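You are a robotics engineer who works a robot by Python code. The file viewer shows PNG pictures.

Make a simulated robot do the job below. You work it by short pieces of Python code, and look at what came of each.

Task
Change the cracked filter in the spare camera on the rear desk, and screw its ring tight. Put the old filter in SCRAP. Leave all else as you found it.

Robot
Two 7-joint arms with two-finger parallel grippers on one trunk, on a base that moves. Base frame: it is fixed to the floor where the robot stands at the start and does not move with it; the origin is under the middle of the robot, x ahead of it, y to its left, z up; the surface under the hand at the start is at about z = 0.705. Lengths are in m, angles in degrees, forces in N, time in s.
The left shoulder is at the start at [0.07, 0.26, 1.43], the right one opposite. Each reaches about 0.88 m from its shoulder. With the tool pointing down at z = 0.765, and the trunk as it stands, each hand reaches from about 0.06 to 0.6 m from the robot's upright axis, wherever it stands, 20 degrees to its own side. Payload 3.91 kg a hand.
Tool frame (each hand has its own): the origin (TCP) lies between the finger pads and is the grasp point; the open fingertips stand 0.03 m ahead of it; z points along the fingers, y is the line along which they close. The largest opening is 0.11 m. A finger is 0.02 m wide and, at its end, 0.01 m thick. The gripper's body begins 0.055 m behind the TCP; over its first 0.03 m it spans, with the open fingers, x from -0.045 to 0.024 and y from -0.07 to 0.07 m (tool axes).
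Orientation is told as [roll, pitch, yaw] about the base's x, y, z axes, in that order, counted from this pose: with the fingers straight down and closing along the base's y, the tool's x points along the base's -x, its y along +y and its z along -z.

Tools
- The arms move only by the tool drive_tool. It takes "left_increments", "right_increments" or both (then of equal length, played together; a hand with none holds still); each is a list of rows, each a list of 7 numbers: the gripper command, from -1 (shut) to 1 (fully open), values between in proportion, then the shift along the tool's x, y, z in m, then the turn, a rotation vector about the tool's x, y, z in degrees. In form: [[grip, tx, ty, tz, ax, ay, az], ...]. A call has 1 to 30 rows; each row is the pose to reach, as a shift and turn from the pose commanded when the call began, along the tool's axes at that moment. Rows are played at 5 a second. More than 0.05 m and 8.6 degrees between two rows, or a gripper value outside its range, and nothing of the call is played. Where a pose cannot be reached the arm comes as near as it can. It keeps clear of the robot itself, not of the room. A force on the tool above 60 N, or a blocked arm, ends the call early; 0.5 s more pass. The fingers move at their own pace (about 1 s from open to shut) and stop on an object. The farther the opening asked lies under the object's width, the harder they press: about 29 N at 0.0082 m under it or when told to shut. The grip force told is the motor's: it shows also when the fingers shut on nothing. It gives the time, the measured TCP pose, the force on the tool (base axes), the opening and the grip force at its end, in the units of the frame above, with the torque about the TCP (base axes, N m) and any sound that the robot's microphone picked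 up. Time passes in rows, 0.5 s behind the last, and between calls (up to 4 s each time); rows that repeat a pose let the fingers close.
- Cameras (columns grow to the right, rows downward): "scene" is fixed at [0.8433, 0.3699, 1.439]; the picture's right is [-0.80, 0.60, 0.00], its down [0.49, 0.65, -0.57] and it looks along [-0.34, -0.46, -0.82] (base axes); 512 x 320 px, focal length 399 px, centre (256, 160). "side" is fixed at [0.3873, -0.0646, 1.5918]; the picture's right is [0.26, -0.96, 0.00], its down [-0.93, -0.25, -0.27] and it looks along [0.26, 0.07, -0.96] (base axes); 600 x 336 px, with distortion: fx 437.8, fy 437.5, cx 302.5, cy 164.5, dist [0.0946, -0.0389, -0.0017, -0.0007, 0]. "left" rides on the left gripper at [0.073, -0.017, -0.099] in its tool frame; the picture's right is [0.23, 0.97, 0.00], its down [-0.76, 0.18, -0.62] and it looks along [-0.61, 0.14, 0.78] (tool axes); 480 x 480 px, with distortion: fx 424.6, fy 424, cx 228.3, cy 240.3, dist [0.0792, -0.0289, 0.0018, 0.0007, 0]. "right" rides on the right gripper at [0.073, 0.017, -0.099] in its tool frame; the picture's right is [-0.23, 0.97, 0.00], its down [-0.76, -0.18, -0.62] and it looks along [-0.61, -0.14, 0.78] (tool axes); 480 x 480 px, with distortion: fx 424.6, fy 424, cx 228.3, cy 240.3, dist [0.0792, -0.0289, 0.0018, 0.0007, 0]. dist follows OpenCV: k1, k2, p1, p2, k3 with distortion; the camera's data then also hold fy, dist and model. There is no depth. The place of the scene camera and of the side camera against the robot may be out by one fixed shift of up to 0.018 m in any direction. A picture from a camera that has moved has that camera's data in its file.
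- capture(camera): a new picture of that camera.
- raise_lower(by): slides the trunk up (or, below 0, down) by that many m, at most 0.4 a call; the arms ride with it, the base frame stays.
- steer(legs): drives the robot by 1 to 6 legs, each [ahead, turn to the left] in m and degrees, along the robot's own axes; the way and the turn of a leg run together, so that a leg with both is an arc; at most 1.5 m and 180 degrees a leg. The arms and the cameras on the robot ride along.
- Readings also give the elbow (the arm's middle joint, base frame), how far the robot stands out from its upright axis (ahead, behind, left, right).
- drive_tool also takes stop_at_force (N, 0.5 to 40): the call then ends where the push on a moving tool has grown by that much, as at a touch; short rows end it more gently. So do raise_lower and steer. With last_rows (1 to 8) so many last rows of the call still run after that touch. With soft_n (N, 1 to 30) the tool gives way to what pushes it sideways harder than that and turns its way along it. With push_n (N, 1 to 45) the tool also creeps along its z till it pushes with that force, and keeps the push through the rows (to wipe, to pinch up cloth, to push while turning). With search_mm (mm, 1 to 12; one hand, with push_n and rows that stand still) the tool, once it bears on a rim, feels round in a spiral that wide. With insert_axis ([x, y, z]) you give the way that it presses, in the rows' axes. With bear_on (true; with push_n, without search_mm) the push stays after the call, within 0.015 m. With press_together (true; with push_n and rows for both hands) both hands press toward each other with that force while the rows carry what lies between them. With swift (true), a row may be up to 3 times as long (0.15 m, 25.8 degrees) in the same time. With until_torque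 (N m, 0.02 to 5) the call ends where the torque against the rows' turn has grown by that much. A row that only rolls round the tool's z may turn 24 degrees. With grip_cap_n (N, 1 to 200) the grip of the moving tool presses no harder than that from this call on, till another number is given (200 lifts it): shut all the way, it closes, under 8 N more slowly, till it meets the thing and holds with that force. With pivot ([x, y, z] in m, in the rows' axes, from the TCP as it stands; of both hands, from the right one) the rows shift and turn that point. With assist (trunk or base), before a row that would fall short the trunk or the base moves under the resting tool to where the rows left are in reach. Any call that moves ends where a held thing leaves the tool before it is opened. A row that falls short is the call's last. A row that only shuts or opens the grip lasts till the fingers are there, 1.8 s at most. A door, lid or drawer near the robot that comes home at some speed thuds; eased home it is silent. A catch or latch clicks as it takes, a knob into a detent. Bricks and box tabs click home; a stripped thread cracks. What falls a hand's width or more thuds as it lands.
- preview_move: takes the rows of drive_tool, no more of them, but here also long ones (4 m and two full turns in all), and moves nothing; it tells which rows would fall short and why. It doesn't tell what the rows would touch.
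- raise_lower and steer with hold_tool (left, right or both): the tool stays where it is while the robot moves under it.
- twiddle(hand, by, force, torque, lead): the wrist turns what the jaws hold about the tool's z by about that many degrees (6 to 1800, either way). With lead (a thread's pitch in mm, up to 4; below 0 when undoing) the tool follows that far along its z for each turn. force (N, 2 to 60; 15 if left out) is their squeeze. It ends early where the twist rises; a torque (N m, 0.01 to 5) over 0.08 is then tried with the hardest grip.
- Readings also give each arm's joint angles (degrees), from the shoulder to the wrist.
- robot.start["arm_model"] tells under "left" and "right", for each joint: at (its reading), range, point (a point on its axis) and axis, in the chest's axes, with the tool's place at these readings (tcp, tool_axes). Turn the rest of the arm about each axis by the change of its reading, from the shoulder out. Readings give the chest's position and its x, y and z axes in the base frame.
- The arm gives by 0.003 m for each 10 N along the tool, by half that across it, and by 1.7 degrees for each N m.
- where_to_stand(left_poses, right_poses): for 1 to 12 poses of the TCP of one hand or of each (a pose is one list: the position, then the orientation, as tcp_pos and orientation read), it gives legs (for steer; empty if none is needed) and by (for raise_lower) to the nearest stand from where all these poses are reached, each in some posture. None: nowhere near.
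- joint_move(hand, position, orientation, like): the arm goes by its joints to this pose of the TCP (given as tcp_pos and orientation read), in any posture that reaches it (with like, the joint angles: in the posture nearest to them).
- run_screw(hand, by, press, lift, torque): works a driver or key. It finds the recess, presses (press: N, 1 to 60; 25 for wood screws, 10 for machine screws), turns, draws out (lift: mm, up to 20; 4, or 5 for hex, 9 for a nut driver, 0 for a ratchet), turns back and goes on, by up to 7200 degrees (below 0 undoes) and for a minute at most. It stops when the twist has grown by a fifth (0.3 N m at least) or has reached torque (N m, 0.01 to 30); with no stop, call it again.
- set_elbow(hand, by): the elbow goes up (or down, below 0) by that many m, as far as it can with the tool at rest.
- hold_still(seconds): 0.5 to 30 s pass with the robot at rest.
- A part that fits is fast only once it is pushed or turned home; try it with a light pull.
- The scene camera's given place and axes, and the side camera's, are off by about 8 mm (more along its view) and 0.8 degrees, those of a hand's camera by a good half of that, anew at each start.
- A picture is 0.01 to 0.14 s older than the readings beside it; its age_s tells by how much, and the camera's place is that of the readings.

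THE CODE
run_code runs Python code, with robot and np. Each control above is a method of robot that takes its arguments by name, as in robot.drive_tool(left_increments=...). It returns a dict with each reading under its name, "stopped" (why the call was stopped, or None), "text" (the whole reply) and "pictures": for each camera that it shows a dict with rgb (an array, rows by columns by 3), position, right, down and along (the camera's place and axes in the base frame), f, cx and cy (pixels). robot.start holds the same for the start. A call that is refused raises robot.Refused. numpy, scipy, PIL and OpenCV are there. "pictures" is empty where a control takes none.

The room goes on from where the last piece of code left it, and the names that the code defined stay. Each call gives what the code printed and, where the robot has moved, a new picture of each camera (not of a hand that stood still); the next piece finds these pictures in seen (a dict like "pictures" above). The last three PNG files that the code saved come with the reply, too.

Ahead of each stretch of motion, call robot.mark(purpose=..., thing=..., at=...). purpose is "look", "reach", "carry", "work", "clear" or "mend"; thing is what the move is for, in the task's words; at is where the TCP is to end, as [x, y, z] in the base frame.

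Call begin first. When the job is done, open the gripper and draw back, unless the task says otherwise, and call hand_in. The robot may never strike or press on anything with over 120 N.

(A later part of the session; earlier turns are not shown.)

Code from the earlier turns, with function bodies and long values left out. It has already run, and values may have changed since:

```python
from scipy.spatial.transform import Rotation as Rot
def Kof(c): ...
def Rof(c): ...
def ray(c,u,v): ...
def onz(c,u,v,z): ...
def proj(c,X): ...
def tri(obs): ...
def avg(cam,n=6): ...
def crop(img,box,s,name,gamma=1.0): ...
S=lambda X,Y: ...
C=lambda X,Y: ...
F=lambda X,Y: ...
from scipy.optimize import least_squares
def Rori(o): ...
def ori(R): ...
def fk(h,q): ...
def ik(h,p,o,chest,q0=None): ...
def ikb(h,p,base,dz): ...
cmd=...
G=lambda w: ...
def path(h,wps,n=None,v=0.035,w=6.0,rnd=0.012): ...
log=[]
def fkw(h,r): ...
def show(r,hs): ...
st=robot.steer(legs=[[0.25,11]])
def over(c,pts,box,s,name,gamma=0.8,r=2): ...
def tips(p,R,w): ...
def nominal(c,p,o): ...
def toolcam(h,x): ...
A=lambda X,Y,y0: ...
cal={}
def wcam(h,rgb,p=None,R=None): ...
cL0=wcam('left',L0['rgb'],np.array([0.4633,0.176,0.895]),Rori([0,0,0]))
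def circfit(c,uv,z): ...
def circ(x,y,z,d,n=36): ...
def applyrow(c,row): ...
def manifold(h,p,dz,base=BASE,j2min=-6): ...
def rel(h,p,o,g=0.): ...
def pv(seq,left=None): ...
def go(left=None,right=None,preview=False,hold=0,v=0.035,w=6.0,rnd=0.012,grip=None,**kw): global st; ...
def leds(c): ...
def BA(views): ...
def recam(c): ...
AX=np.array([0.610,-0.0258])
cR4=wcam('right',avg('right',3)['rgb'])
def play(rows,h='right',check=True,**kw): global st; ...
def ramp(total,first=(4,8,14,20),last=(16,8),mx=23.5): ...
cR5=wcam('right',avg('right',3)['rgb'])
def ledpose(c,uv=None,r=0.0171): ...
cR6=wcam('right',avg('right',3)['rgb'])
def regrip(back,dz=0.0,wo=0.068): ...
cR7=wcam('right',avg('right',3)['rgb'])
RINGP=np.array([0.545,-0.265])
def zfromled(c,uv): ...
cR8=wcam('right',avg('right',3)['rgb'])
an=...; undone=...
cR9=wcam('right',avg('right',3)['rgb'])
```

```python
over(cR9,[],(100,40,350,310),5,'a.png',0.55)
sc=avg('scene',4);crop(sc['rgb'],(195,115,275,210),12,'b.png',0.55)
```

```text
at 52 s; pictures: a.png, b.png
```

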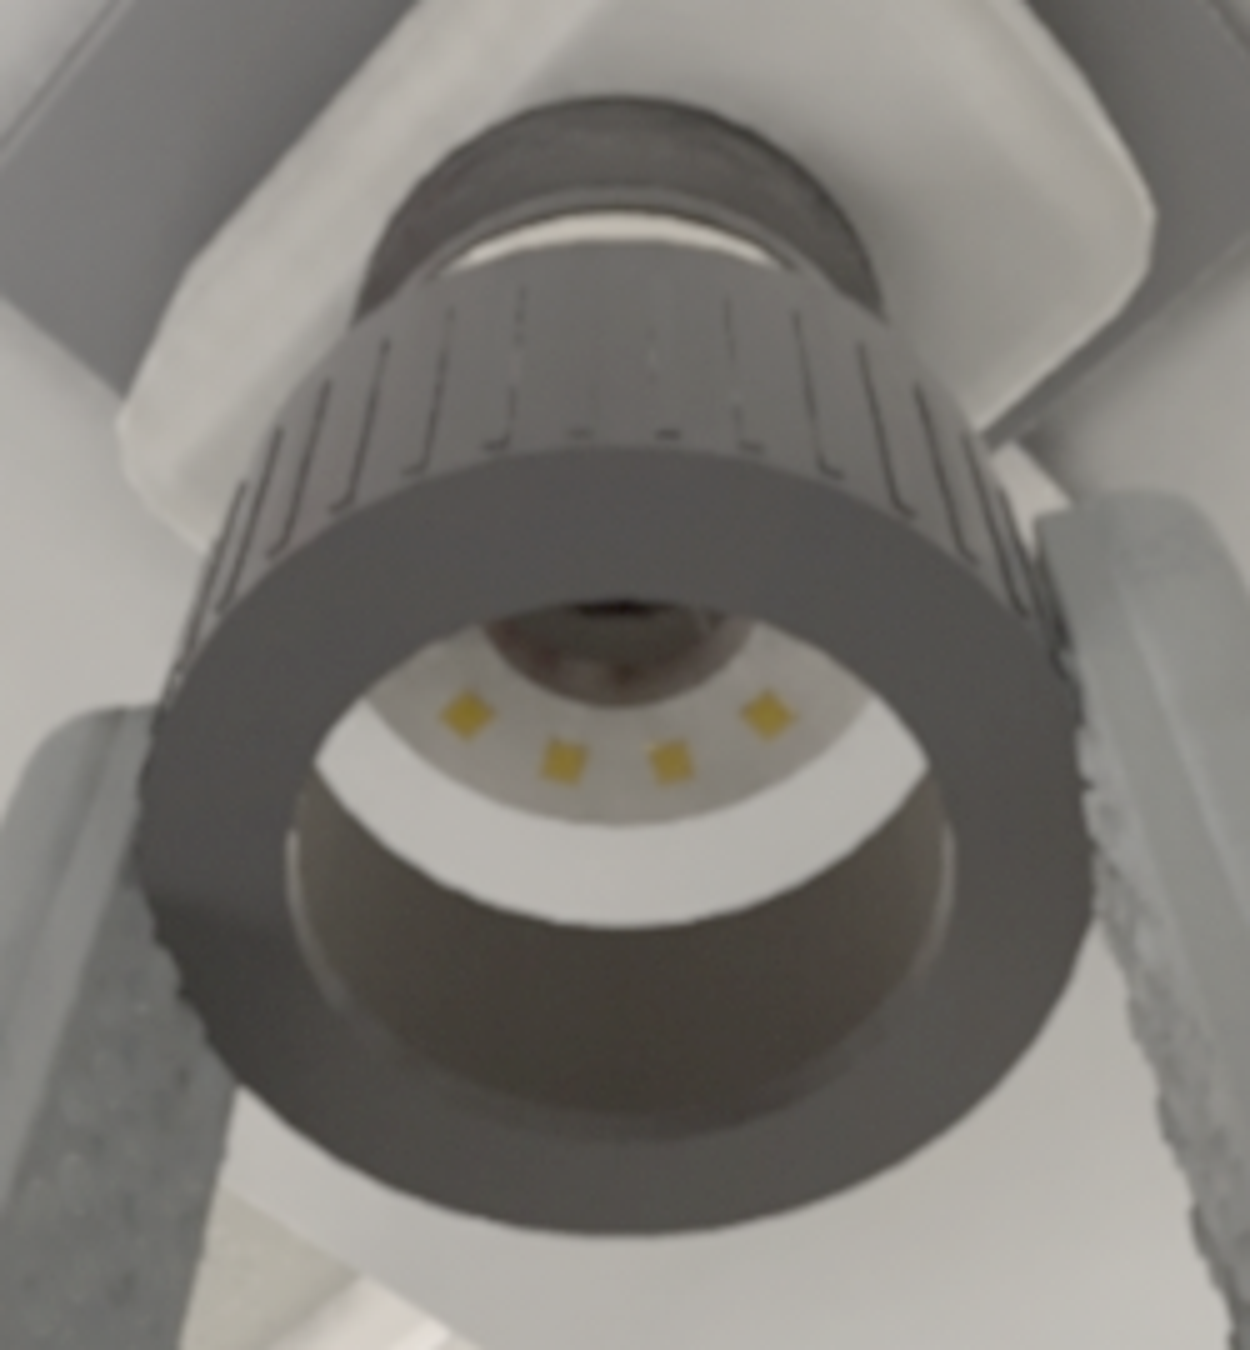

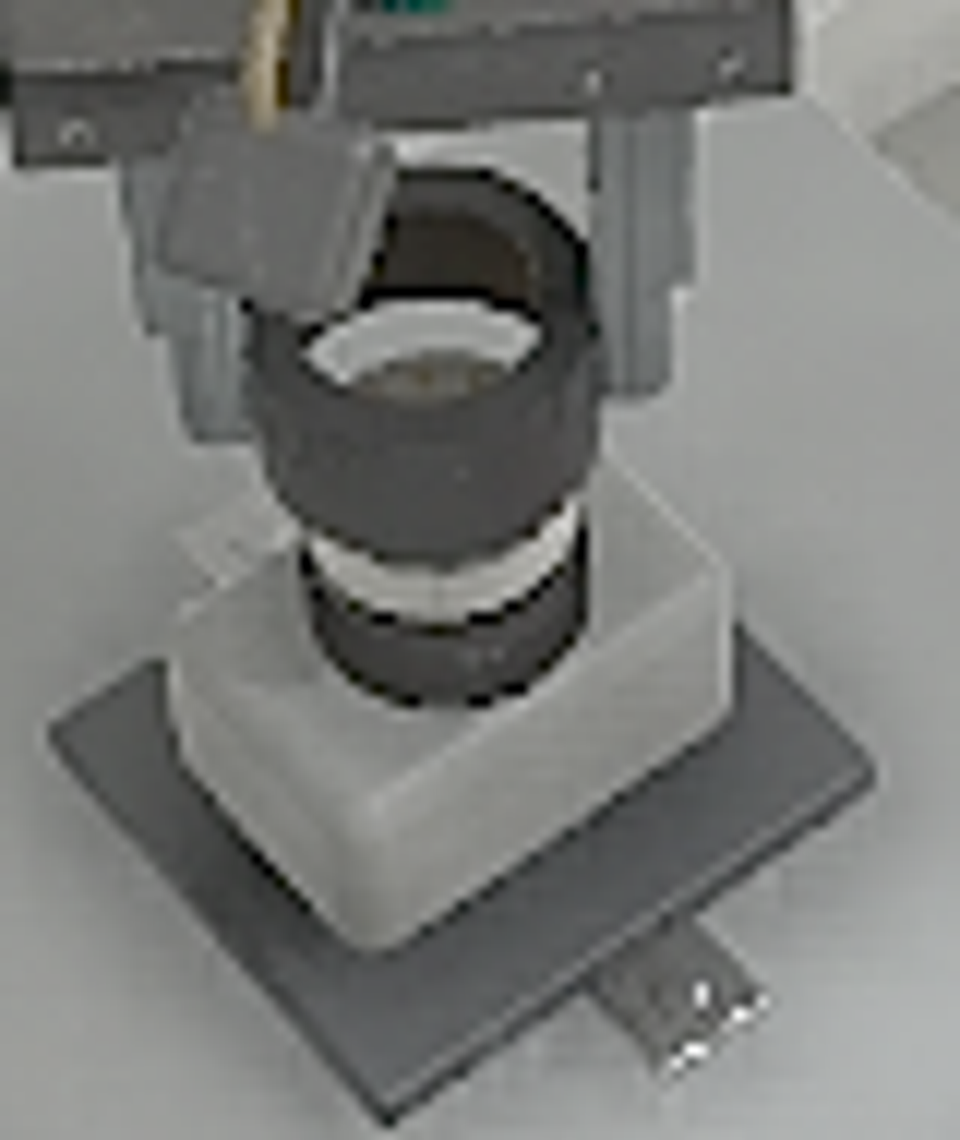

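```python
def fitcyl(sets,x0,free,h='right'):
    """sets: list of (uv list, diameter, depth along the axis); pose in the tool frame x,y,z,ax,ay"""
    c=toolcam(h,cal[h]);rs=[[ray(c,*p) for p in uv] for uv,_,_ in sets]
    def f(z):
        x=np.array(x0,float);x[free]=z;n=Rot.from_rotvec([x[3],x[4],0]).apply([0,0,1.]);res=[]
        for rr,(uv,d,dep) in zip(rs,sets):
            ce=x[:3]+n*dep
            for o,r in rr:
                X=o+r*((ce-o)@n)/(r@n);res.append((np.linalg.norm(X-ce)-d/2)*1000)
        return res
    s=least_squares(f,np.array(x0,float)[free],x_scale=.001);x=np.array(x0,float);x[free]=s.x
    return np.r_[x[:3]*1000,np.degrees(x[3:])].round(2),np.sqrt(np.mean(s.fun**2)).round(3)
px=lambda L,x0,y0,s:[(x0+X/s-.5,y0+Y/s-.5) for X,Y in L]
t4=px([(738,240),(738,880),(545,280),(930,283),(560,842),(930,838)],40,80,4);i4=px([(462,578),(1014,578),(738,361),(738,803)],40,80,4);b4=px([(738,60),(620,84),(860,86)],40,80,4)
print(circfit(cR4,t4,.8),circfit(cR4,i4,.8),[(z,2*np.linalg.norm(onz(cR4,*b4[0],z)[:2]-AX)) for z in (.758,.76,.762,.764)])
t9=px([(620,446),(620,1237),(400,490),(840,493),(380,1190),(860,1187),(240,1090),(1040,1040)],100,40,5);i9=px([(285,860),(956,860),(620,598),(620,1143)],100,40,5);b9=px([(620,239),(450,272),(790,274)],100,40,5)
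for S_ in ((t4,i4,b4),(t9,i9,b9)):
    print(fitcyl([(S_[0],.0568,0),(S_[1],.0395,0),(S_[2],.0568,.042)],[0,0,.006,0,0],[0,1,2,3,4]),fitcyl([(S_[0],.0568,0),(S_[1],.0395,0),(S_[2],.0568,.042)],[0,0,.006,0,0],[0,1,2]))
```

```text
(array([ 0.6099, -0.026 ]), np.float64(0.057), np.float64(0.00013)) (array([ 0.6099, -0.0259]), np.float64(0.04), np.float64(2e-05)) [(0.758, np.float64(0.04897755819469777)), (0.76, np.float64(0.05040482282185405)), (0.762, np.float64(0.051832135734983374)), (0.764, np.float64(0.05325949305200651))]
(array([-2.49, -0.75,  9.76,  1.03, -4.3 ]), np.float64(0.403)) (array([-2.89, -0.83,  8.73,  0.  ,  0.  ]), np.float64(1.33))
(array([-1.25, -0.56, 13.73,  1.53, -3.83]), np.float64(0.457)) (array([-1.69, -0.79, 12.98,  0.  ,  0.  ]), np.float64(1.166))
at 52 s; pictures: none, as the robot has not moved
```

```python
for S_ in ((t4,i4,b4),(t9,i9,b9)):
    M=[(S_[0],.0568,0),(S_[1],.04,0),(S_[2],.0568,.031)]
    print(fitcyl(M,[0,0,.006,0,0],[0,1,2,3,4]),fitcyl(M,[0,0,.006,0,0],[0,1,2]))
RINGP=np.array([0.56,-0.25]);LEDP=np.array([0.56,-0.155])
wp=[([0.608,-0.05,0.857],[0,0,-135],None),([0.585,-0.17,0.85],[0,0,160],None),([*RINGP,0.81],[0,0,100],None),([*RINGP,0.765],[0,0,90],None)]
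print(len(path('right',wp,w=7)[0]));go(right=wp,preview=True,w=7)
```

```text
(array([-0.1 , -0.17,  5.96, -0.05, -0.31]), np.float64(0.125)) (array([-0.08, -0.14,  5.83,  0.  ,  0.  ]), np.float64(0.142))
(array([ 0.7 , -0.1 , 10.53,  0.65,  0.08]), np.float64(0.145)) (array([ 0.74, -0.21, 10.49,  0.  ,  0.  ]), np.float64(0.161))
27
every row is in reach
at 52 s; pictures: scene, side
```

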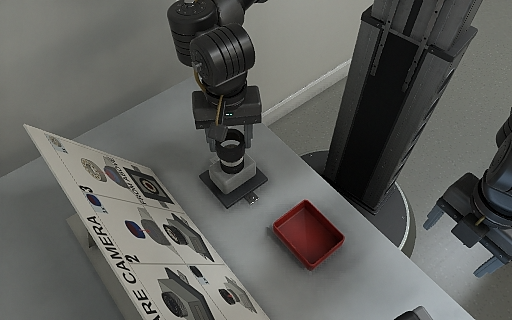

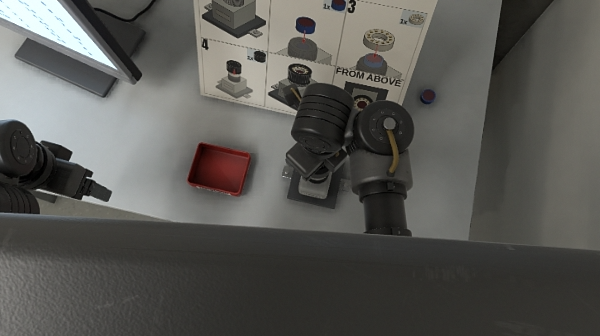

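```python
robot.mark(purpose='carry',thing="spare camera's ring",at=[*RINGP,0.747])
wp[-1]=([*RINGP,0.758],[0,0,90],None)
go(right=wp,w=7)
go(right=[([*RINGP,0.738],None,None)],v=0.004,stop_at_force=3)
cRa=wcam('right',avg('right',3)['rgb'])
```

```text
t 57.4 stopped None {"right joints allow a turn about the tool's z of": [50.0, -230.0]} chest [0.249, 0.0248, 1.4298]
right pos [0.5571, -0.2514, 0.7577] cmd [ 0.56  -0.25   0.758] fk [ 0.5576 -0.2494  0.758 ] ori [-0.2, 0.3, 90.0] F [0.5, 1.0, -0.1] T [-0.02, -0.02, 0.05] w 0.0546 gf 28.1 q [-19.8, -0.3, 15.6, 93.2, -16.6, -73.1, -77.7]
t 59.3 stopped stopped in row 7 (right hand): the force on the tool changed by as much as was asked; the commanded pose now lies on the row's line, as far along as the tool got {"right joints allow a turn about the tool's z of": [50.0, -230.0], 'stopped in row 7 (right hand)': "the force on the tool changed by as much as was asked; the commanded pose now lies on the row's line, as far along as the tool got"} chest [0.2491, 0.0247, 1.43]
right pos [0.5577, -0.25, 0.7451] cmd [ 0.5581 -0.2496  0.7453] fk [ 0.5584 -0.2492  0.7456] ori [0.0, -0.1, 90.1] F [-0.4, -0.3, 0.7] T [-0.01, 0.05, 0.01] w 0.0546 gf 28.0 q [-18.9, -0.3, 15.3, 90.1, -14.5, -71.2, -79.7]
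at 59 s; pictures: scene, right, side
```

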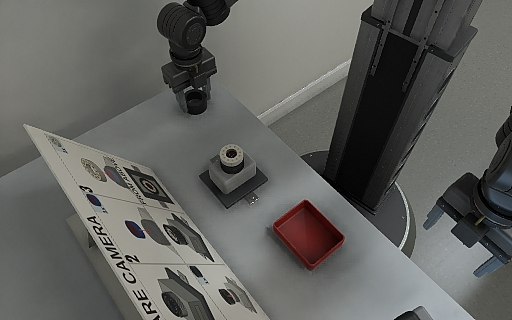

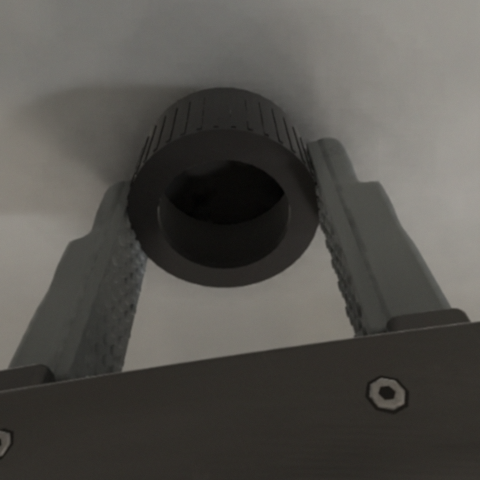

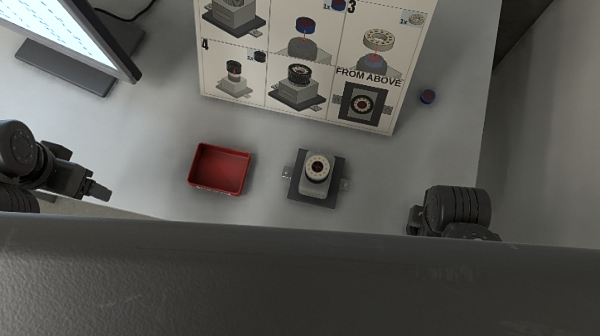

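```python
cmd['right'][0][:2]=RINGP
def down(z,f=3,v=0.004,**kw):
    xy=cmd['right'][0][:2].copy();r=go(right=[([*xy,z],None,None)],v=v,stop_at_force=f,**kw);cmd['right'][0][:2]=xy;return r
def release_go(wo,wps,**kw):
    cmd['right'][2]=G(wo);rows,_=path('right',wps,**kw)
    return play([[G(wo),0,0,0,0,0,0]]+rows)
robot.mark(purpose='reach',thing='LED ring over the filter',at=[0.6085,-0.0258,0.816])
release_go(0.072,[([*RINGP,0.80],None,None),([0.575,-0.15,0.848],None,None),([*AX,0.842],None,G(0.066))],rnd=0.01)
cRb=wcam('right',avg('right',3)['rgb']);print(ledpose(cRb))
over(cRb,[],(110,30,340,250),5,'a.png',0.6)
```

```text
t 62.5 stopped None {"right joints allow a turn about the tool's z of": [280.0, -180.0]} chest [0.2491, 0.025, 1.4301]
right pos [0.6082, -0.0269, 0.8425] cmd [ 0.61   -0.0258  0.842 ] fk [ 0.6091 -0.0246  0.8424] ori [0.0, -0.1, 90.0] F [1.5, 0.3, -0.1] T [0.02, -0.03, 0.01] w 0.0678 gf 0.1 q [-4.7, 1.6, -24.3, 97.3, -9.6, -92.3, -44.8]
(array([ 0.6096, -0.023 ,  0.7969]), array([-0.0028,  0.0004,  0.0451]))
at 63 s; pictures: scene, right, side, a.png
```

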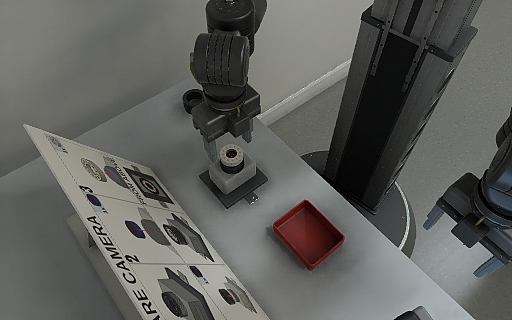

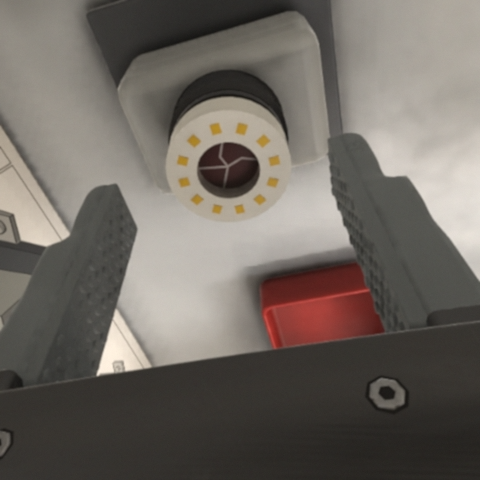

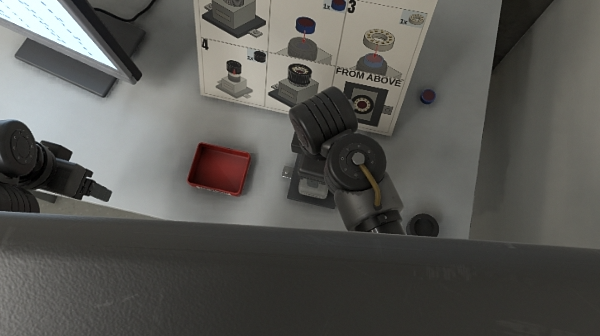

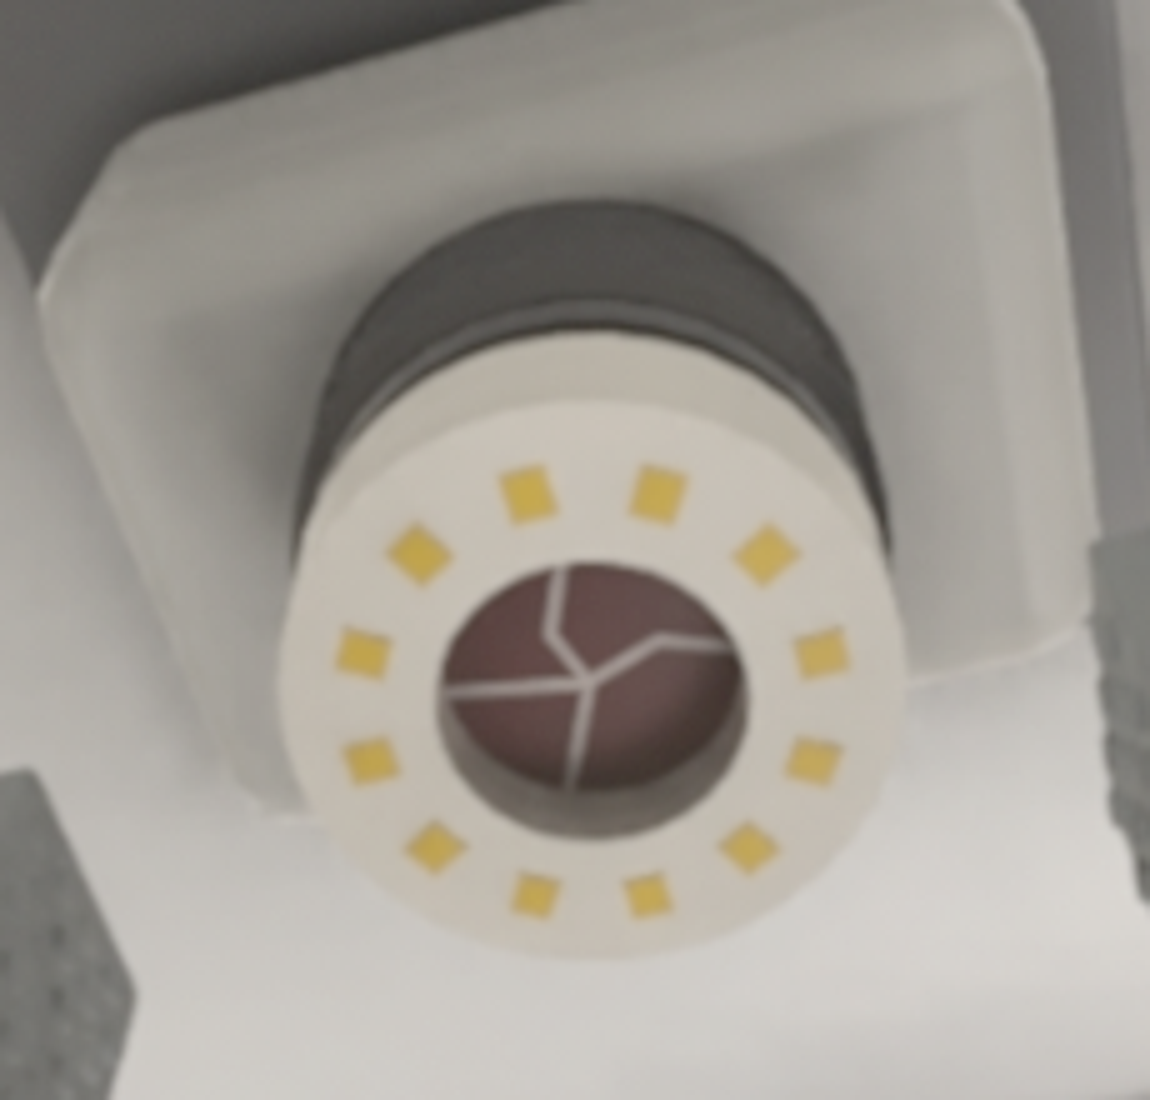

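```python
tb=px([(590,400),(277,690),(908,690),(590,960),(400,465),(790,470)],110,30,5)
print('led top',circfit(cRb,tb,.7963))
bb=px([(590,332),(450,365),(350,447),(730,365),(830,445)],110,30,5)
for z in(.782,.784,.786,.788):print('led bottom',z,circfit(cRb,bb,z),onz(cRb,*bb[0],z))
bt=px([(590,299),(450,333),(360,405),(730,333),(825,408)],110,30,5)
for z in(.776,.778,.780,.782):print('barrel top',z,circfit(cRb,bt,z),onz(cRb,*bt[0],z))
b0=px([(590,198),(470,226),(370,312),(328,385),(710,226),(810,305),(857,385)],110,30,5)
b09=px([(618,95),(500,122),(400,203),(368,275),(740,123),(835,200),(875,275)],100,40,5)
for z in(.752,.755,.758,.761):print('barrel base',z,circfit(cRb,b0,z),circfit(cR9,b09,z))
l9=px([(467,714),(564,762),(672,762),(768,714)],100,40,5)
print(circfit(cR9,l9,.7971),circfit(cR9,px([(365,703),(470,790),(620,828),(770,790),(872,703)],100,40,5),.7963))
print([np.round(np.array(r['right_tcp_pos'])-c['right'][0],4) for r,c in log[2:]])
```

```text
led top (array([ 0.6096, -0.0228]), np.float64(0.0459), np.float64(0.00018))
led bottom 0.782 (array([ 0.6099, -0.0223]), np.float64(0.0461), np.float64(2e-05)) [ 0.6047 -0.0448  0.782 ]
led bottom 0.784 (array([ 0.6096, -0.0233]), np.float64(0.0455), np.float64(2e-05)) [ 0.6045 -0.0455  0.784 ]
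led bottom 0.786 (array([ 0.6094, -0.0243]), np.float64(0.0449), np.float64(2e-05)) [ 0.6043 -0.0462  0.786 ]
led bottom 0.788 (array([ 0.6092, -0.0253]), np.float64(0.0443), np.float64(2e-05)) [ 0.6042 -0.0469  0.788 ]
barrel top 0.776 (array([ 0.6099, -0.0221]), np.float64(0.047), np.float64(3e-05)) [ 0.6046 -0.045   0.776 ]
barrel top 0.778 (array([ 0.6097, -0.0231]), np.float64(0.0464), np.float64(3e-05)) [ 0.6044 -0.0457  0.778 ]
barrel top 0.78 (array([ 0.6094, -0.024 ]), np.float64(0.0458), np.float64(3e-05)) [ 0.6043 -0.0464  0.78  ]
barrel top 0.782 (array([ 0.6092, -0.025 ]), np.float64(0.0452), np.float64(3e-05)) [ 0.6041 -0.0471  0.782 ]
barrel base 0.752 (array([ 0.6101, -0.0207]), np.float64(0.0496), np.float64(0.00014)) (array([ 0.6069, -0.0278]), np.float64(0.0497), np.float64(0.0001))
barrel base 0.755 (array([ 0.6098, -0.0219]), np.float64(0.0487), np.float64(0.00013)) (array([ 0.6078, -0.0269]), np.float64(0.0489), np.float64(0.0001))
barrel base 0.758 (array([ 0.6095, -0.0232]), np.float64(0.0479), np.float64(0.00013)) (array([ 0.6086, -0.026 ]), np.float64(0.0481), np.float64(0.0001))
barrel base 0.761 (array([ 0.6092, -0.0245]), np.float64(0.0471), np.float64(0.00013)) (array([ 0.6095, -0.0251]), np.float64(0.0473), np.float64(0.0001))
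(array([ 0.6086, -0.026 ]), np.float64(0.0336), np.float64(0.0)) (array([ 0.6087, -0.026 ]), np.float64(0.0464), np.float64(7e-05))
[array([-0.0008,  0.0006, -0.0001]), array([-0.0016, -0.0009,  0.0003]), array([-0.0018,  0.0011, -0.0001]), array([-0.0035,  0.0006, -0.0003]), array([-0.0016,  0.0006, -0.0029]), array([-0.0011,  0.0008, -0.0015]), array([-0.0011, -0.0009, -0.0018]), array([-0.0011, -0.0009, -0.0438]), array([-0.002 ,  0.0004, -0.0005]), array([-0.0022, -0.0006, -0.0034]), array([-0.0017,  0.0001,  0.0014]), array([-0.0026, -0.0004, -0.0008]), array([-0.0019,  0.    , -0.0006]), array([-0.0029, -0.0014, -0.0003]), array([-0.0004, -0.0004, -0.0002]), array([-0.0018, -0.0011,  0.0005])]
at 63 s; pictures: none, as the robot has not moved
```

```python
go(right=[([0.6096,-0.0243,0.8142],None,G(0.06))],grip=-1,grip_cap_n=15)
cRc=wcam('right',avg('right',3)['rgb']);print(ledpose(cRc))
over(cRc,[],(100,50,350,290),5,'a.png',0.6)
```

```text
t 64.2 stopped None {"right joints allow a turn about the tool's z of": [160.0, -270.0]} chest [0.2491, 0.0249, 1.4301]
right pos [0.6086, -0.023, 0.8144] cmd [ 0.6096 -0.0243  0.8142] fk [ 0.6081 -0.023   0.8148] ori [0.0, -0.1, 90.1] F [-0.4, 0.9, 1.0] T [-0.02, 0.01, -0.01] w 0.0447 gf 13.8 q [-3.8, 2.3, -25.9, 91.7, -9.3, -87.2, -43.6]
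(array([ 0.6098, -0.0243,  0.7971]), array([ 0.    , -0.0002,  0.0171]))
at 64 s; pictures: scene, right, side, a.png
```

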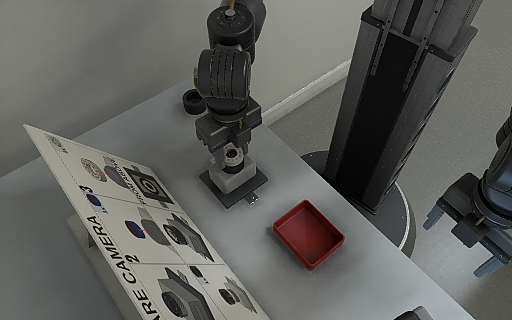

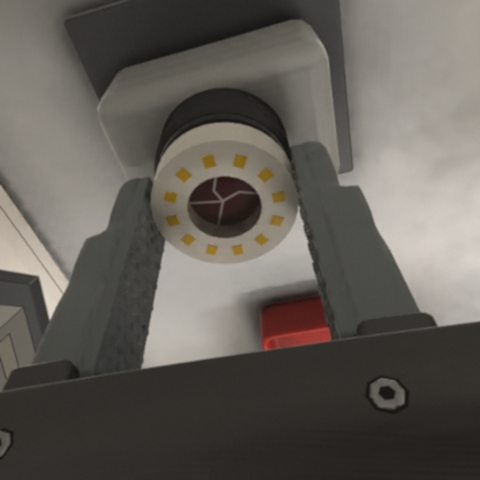

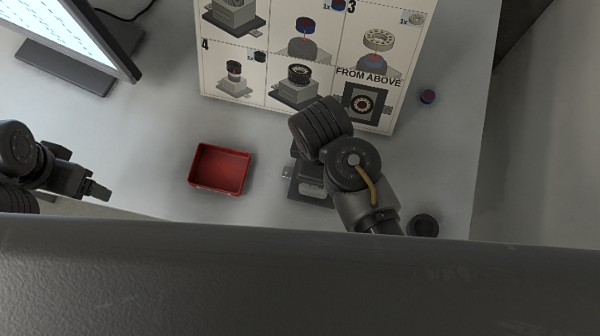

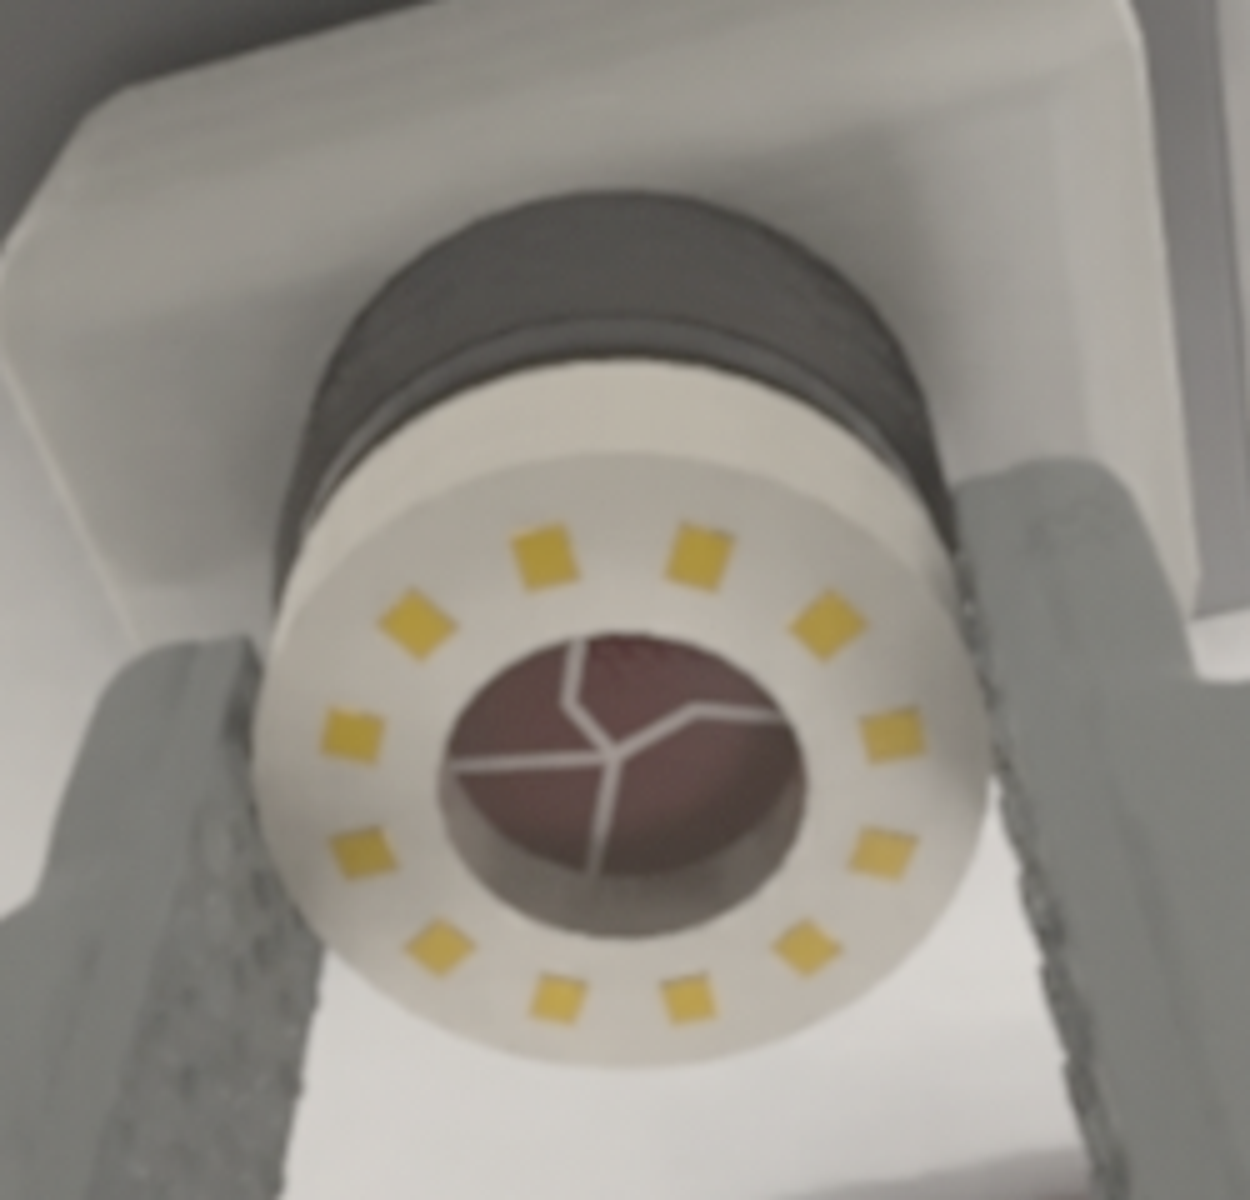

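```python
LEDpose=cmd['right'][0].copy()
robot.mark(purpose='carry',thing='LED ring',at=[*LEDP,0.735])
play([[-1,0,0,-z,0,0,0] for z in (0.003,0.008,0.014,0.020,0.025)],stop_at_force=12)
cRd=wcam('right',avg('right',3)['rgb']);print(ledpose(cRd))
over(cRd,[],(100,50,350,290),4,'a.png',0.6)
```

```text
t 65.8 stopped None {"right joints allow a turn about the tool's z of": [290.0, -180.0]} chest [0.2492, 0.0249, 1.4301]
right pos [0.6081, -0.0236, 0.8383] cmd [ 0.6096 -0.0243  0.8392] fk [ 0.6078 -0.0235  0.8399] ori [0.0, -0.1, 90.1] F [0.3, 0.7, -0.5] T [-0.01, -0.04, -0.01] w 0.0446 gf 13.0 q [-4.6, 1.7, -24.7, 96.8, -9.9, -92.0, -44.2]
(array([ 0.6098, -0.0243,  0.8221]), array([ 0.    , -0.0002,  0.0171]))
at 66 s; pictures: scene, right, side, a.png
```

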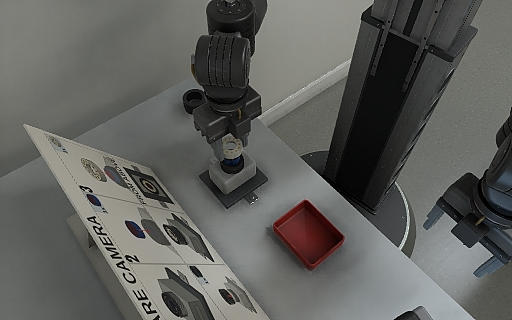

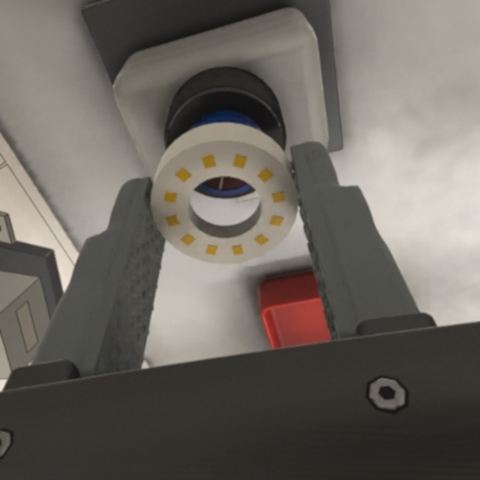

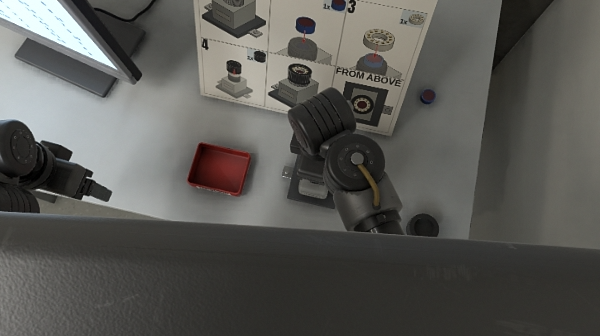

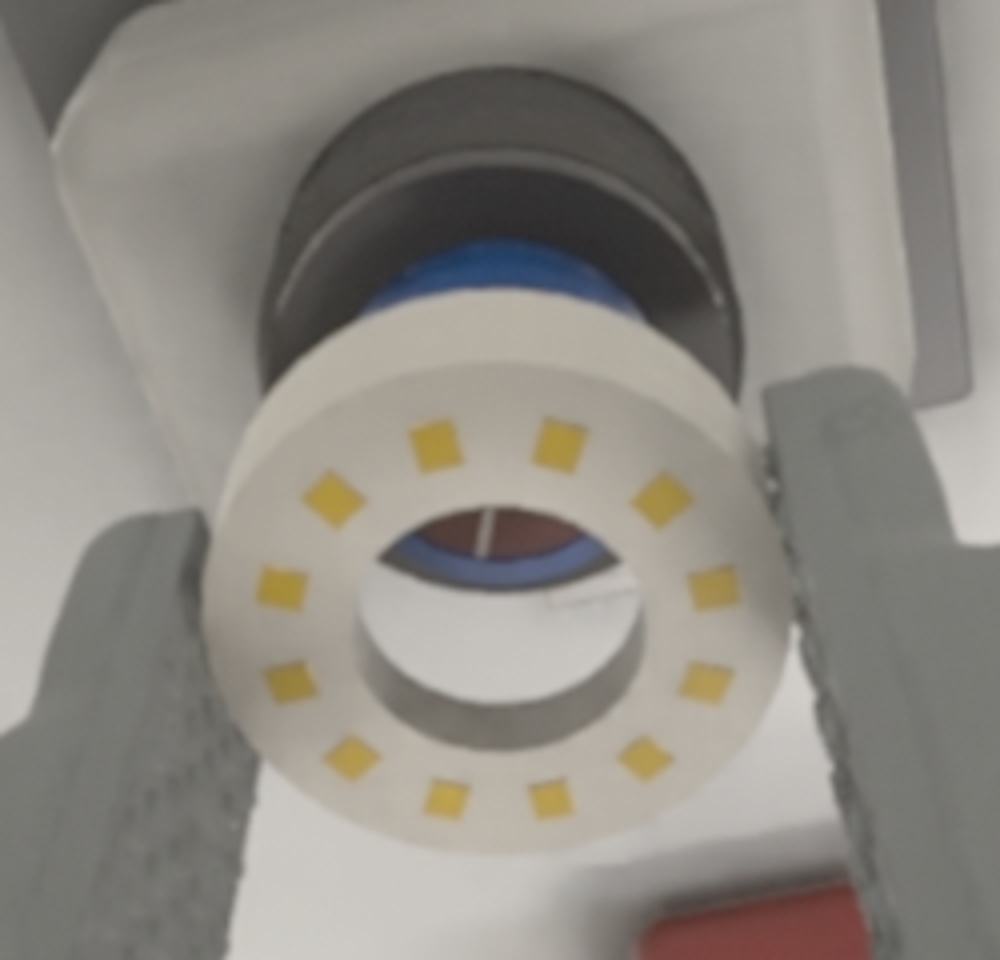

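```python
go(right=[([0.575,-0.12,0.835],None,None),([*LEDP,0.79],None,None),([*LEDP,0.742],None,None)])
down(0.728,f=2.5)
assert st['stopped']
zLED=cmd['right'][0][2]
cRe=wcam('right',avg('right',2)['rgb']);print(ledpose(cRe))
TILT=[0,-10,90];RT=Rori(TILT)
def tcp_for_tip(p,R=RT): return np.array(p)-0.03*R[:,2]
AX2=np.array([0.6098,-0.0243])
robot.mark(purpose='reach',thing='cracked filter',at=[float(a) for a in tcp_for_tip([*AX2,0.782])])
release_go(0.060,[([*LEDP,0.785],None,None),([0.578,-0.11,0.835],[0,-5,90],None),(tcp_for_tip([*AX2,0.802]),TILT,G(0.048))],rnd=0.01)
cRf=wcam('right',avg('right',3)['rgb'])
over(cRf,[],(120,50,330,260),6,'a.png',0.6)
```

```text
t 68.1 stopped None {"right joints allow a turn about the tool's z of": [80.0, -250.0]} chest [0.2494, 0.0247, 1.4304]
right pos [0.5578, -0.156, 0.743] cmd [ 0.56  -0.155  0.742] fk [ 0.5585 -0.1545  0.7424] ori [0.0, -0.1, 90.0] F [-0.1, -0.5, -0.7] T [-0.01, -0.04, 0.03] w 0.0446 gf 13.6 q [-16.4, 6.3, -9.7, 88.7, -10.2, -71.2, -58.1]
t 69.6 stopped stopped in row 5 (right hand): the force on the tool changed by as much as was asked; the commanded pose now lies on the row's line, as far along as the tool got {"right joints allow a turn about the tool's z of": [80.0, -250.0], 'stopped in row 5 (right hand)': "the force on the tool changed by as much as was asked; the commanded pose now lies on the row's line, as far along as the tool got"} chest [0.2496, 0.0248, 1.4303]
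right pos [0.5583, -0.156, 0.7352] cmd [ 0.5589 -0.155   0.7353] fk [ 0.5594 -0.1539  0.7353] ori [0.0, -0.1, 90.0] F [0.6, -0.7, 0.5] T [0.01, -0.03, 0.01] w 0.0446 gf 13.4 q [-15.8, 6.5, -10.3, 86.9, -9.9, -69.8, -57.9]
(array([ 0.5602, -0.155 ,  0.7182]), array([-0.    , -0.0002,  0.0171]))
t 72.4 stopped None {"right joints allow a turn about the tool's z of": [70.0, -260.0]} chest [0.2496, 0.0247, 1.4304]
right pos [0.6082, -0.0291, 0.8303] cmd [ 0.6098 -0.0295  0.8315] fk [ 0.61   -0.0286  0.8313] ori [0.1, -10.1, 89.8] F [-1.3, -0.4, 0.5] T [0.01, 0.01, 0.0] w 0.0487 gf 0.0 q [-10.0, -7.5, -6.0, 97.3, -16.6, -85.1, -57.8]
at 72 s; pictures: scene, right, side, a.png
```

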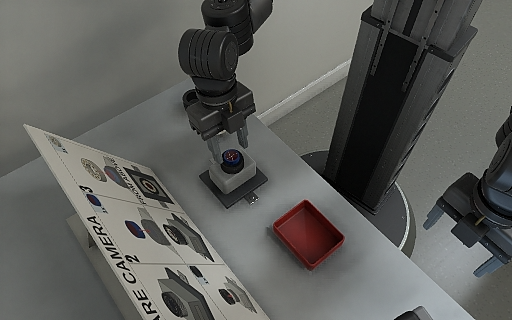

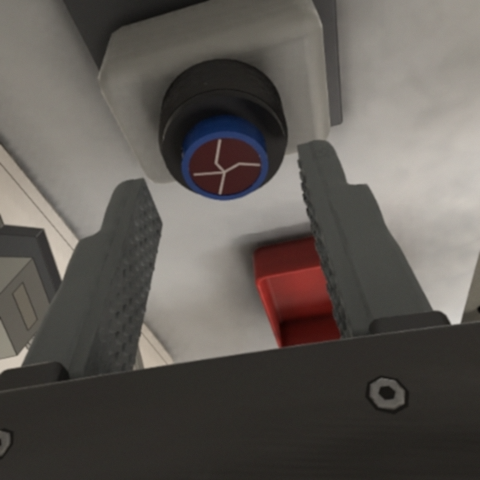

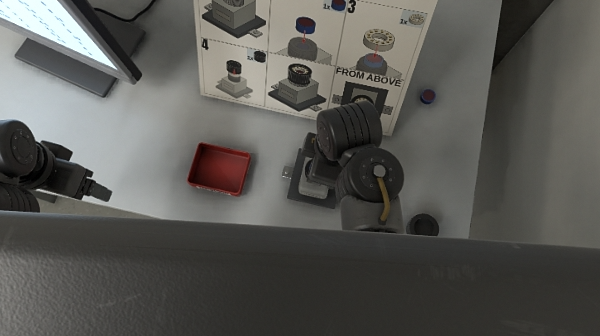

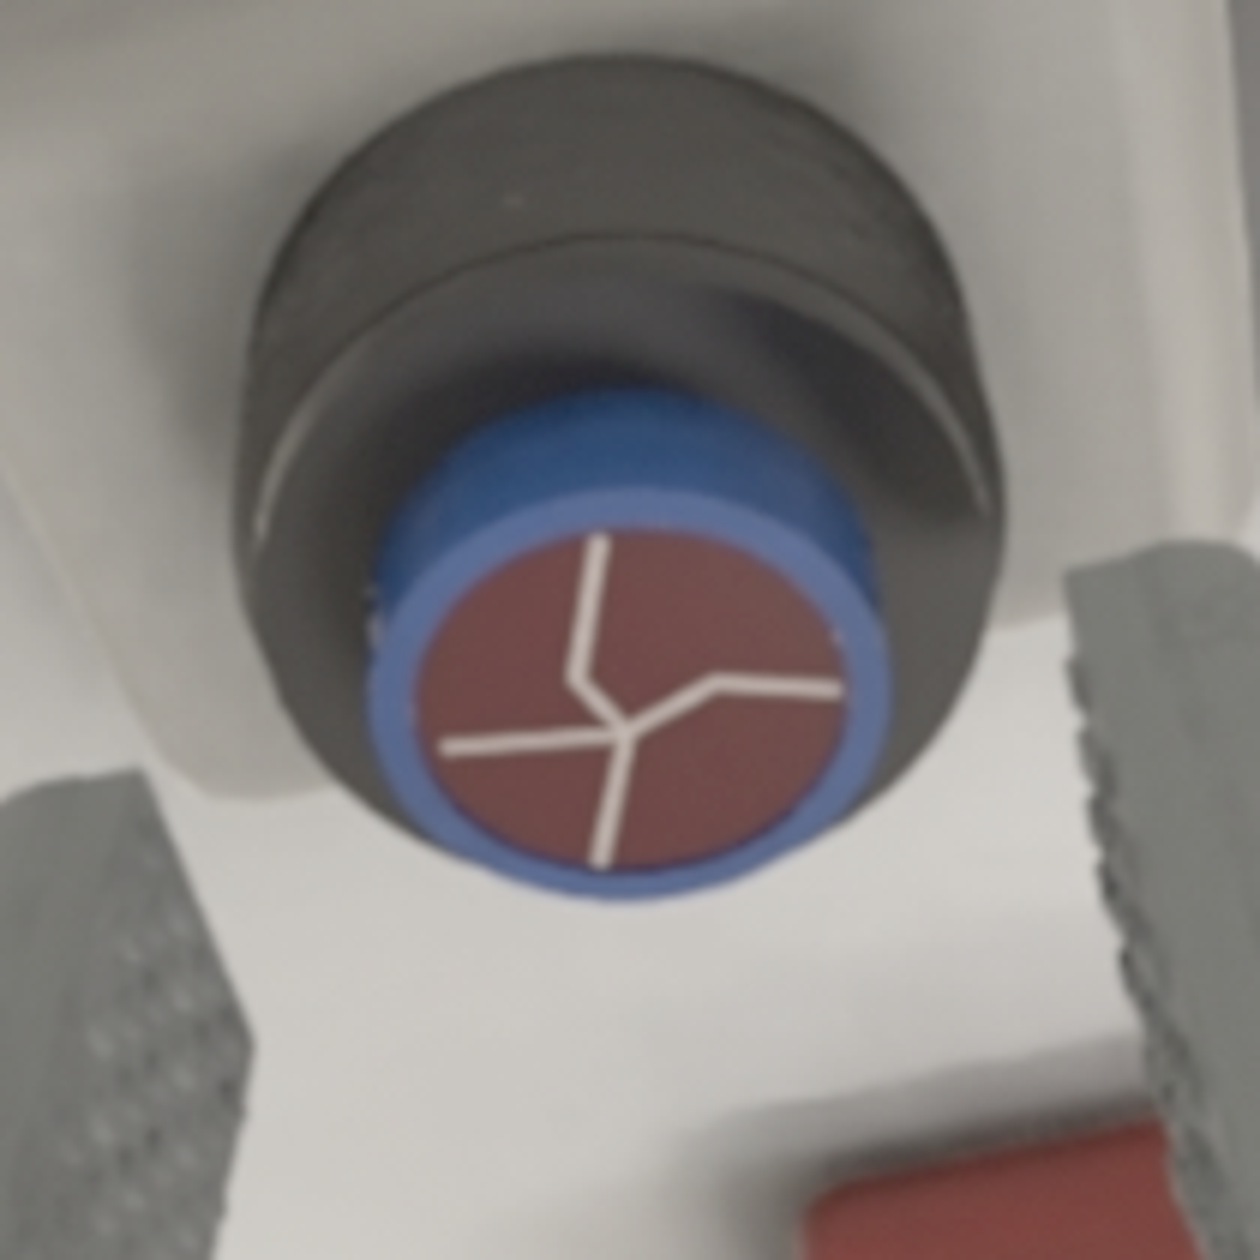

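```python
ft=px([(630,486),(368,700),(891,690),(622,902),(440,555),(815,555),(440,845),(815,840)],120,50,6)
for z in(.787,.789,.791,.793):print('filter top',z,circfit(cRf,ft,z))
fb=px([(630,387),(500,418),(415,485),(382,555),(750,415),(835,485),(868,550)],120,50,6)
for z in(.776,.778,.780,.782):print('filter low',z,circfit(cRf,fb,z))
bt=px([(620,232),(450,267),(320,360),(232,520),(1006,505),(900,342),(780,265),(300,740),(400,828),(940,735),(850,818)],120,50,6)
for z in(.776,.778,.780,.782):print('barrel top',z,circfit(cRf,bt,z))
b0=px([(615,52),(450,88),(330,180),(262,300),(780,90),(895,180),(958,290)],120,50,6)
print('base',circfit(cRf,b0,.758),circfit(cRf,b0,.76))
cRb_=cRb
print('tray',[onz(cRb,u,v,.739).round(4) for u,v in [(260,308),(365,290)]],[onz(cRb,u,v,.705).round(4) for u,v in [(263,283),(355,265)]])
print([onz(cL0,u,v,.739).round(4) for u,v in [(125,145),(277,172),(251,260),(121,240)]])
```

```text
filter top 0.787 (array([ 0.6104, -0.0203]), np.float64(0.0317), np.float64(0.00017))
filter top 0.789 (array([ 0.6101, -0.0219]), np.float64(0.0312), np.float64(0.00017))
filter top 0.791 (array([ 0.6098, -0.0234]), np.float64(0.0306), np.float64(0.00017))
filter top 0.793 (array([ 0.6095, -0.025 ]), np.float64(0.0301), np.float64(0.00016))
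filter low 0.776 (array([ 0.6104, -0.0199]), np.float64(0.0315), np.float64(6e-05))
filter low 0.778 (array([ 0.6101, -0.0213]), np.float64(0.0311), np.float64(6e-05))
filter low 0.78 (array([ 0.6099, -0.0228]), np.float64(0.0306), np.float64(6e-05))
filter low 0.782 (array([ 0.6096, -0.0242]), np.float64(0.0301), np.float64(6e-05))
barrel top 0.776 (array([ 0.6104, -0.0208]), np.float64(0.0488), np.float64(0.00023))
barrel top 0.778 (array([ 0.6101, -0.0222]), np.float64(0.0481), np.float64(0.00023))
barrel top 0.78 (array([ 0.6098, -0.0236]), np.float64(0.0474), np.float64(0.00023))
barrel top 0.782 (array([ 0.6096, -0.0251]), np.float64(0.0467), np.float64(0.00022))
base (array([ 0.6099, -0.0229]), np.float64(0.0479), np.float64(8e-05)) (array([ 0.6097, -0.0241]), np.float64(0.0473), np.float64(8e-05))
tray [array([0.6197, 0.1148, 0.739 ]), array([0.5509, 0.113 , 0.739 ])] [array([0.6173, 0.1254, 0.705 ]), array([0.5497, 0.1225, 0.705 ])]
[array([0.5288, 0.1158, 0.739 ]), array([0.5263, 0.22  , 0.739 ]), array([0.6094, 0.2229, 0.739 ]), array([0.611 , 0.1182, 0.739 ])]
at 72 s; pictures: none, as the robot has not moved
```

```python
AX2=np.array([0.6098,-0.0236])
go(right=[(tcp_for_tip([*AX2,0.7838]),None,G(0.044))],grip=-1,grip_cap_n=12,v=0.012)
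FPOSE=cmd['right'][0].copy()
cRg=wcam('right',avg('right',3)['rgb'])
over(cRg,[],(120,50,330,260),6,'a.png',0.6)
assert 0.026<st['right_width']<0.032
robot.mark(purpose='carry',thing='old filter',at=[float(a) for a in tcp_for_tip([0.569,0.157,0.716])])
xy=cmd['right'][0][:2].copy()
go(right=[(FPOSE+[0,0,0.022],None,None)],v=0.006,stop_at_force=12)
cRh=wcam('right',avg('right',3)['rgb'])
over(cRh,[],(120,50,330,260),6,'b.png',0.5)
```

```text
t 74.9 stopped None {"right joints allow a turn about the tool's z of": [40.0, -260.0]} chest [0.2492, 0.0249, 1.4304]
right pos [0.6083, -0.0293, 0.8148] cmd [ 0.6098 -0.0288  0.8133] fk [ 0.6088 -0.0282  0.8141] ori [0.0, -10.1, 89.9] F [-0.4, -0.5, 3.8] T [0.02, 0.0, -0.04] w 0.0289 gf 10.8 q [-9.5, -6.4, -7.1, 93.8, -16.0, -81.9, -57.1]
t 76.7 stopped None {"right joints allow a turn about the tool's z of": [80.0, -260.0]} chest [0.2496, 0.0249, 1.4304]
right pos [0.6088, -0.0291, 0.8351] cmd [ 0.6098 -0.0288  0.8353] fk [ 0.6098 -0.0279  0.8358] ori [0.0, -10.1, 89.8] F [-0.5, 0.7, 0.1] T [-0.04, 0.01, 0.02] w 0.0289 gf 9.8 q [-10.1, -7.6, -6.1, 98.2, -16.9, -85.9, -57.4]
at 77 s; pictures: scene, right, side, a.png, b.png
```

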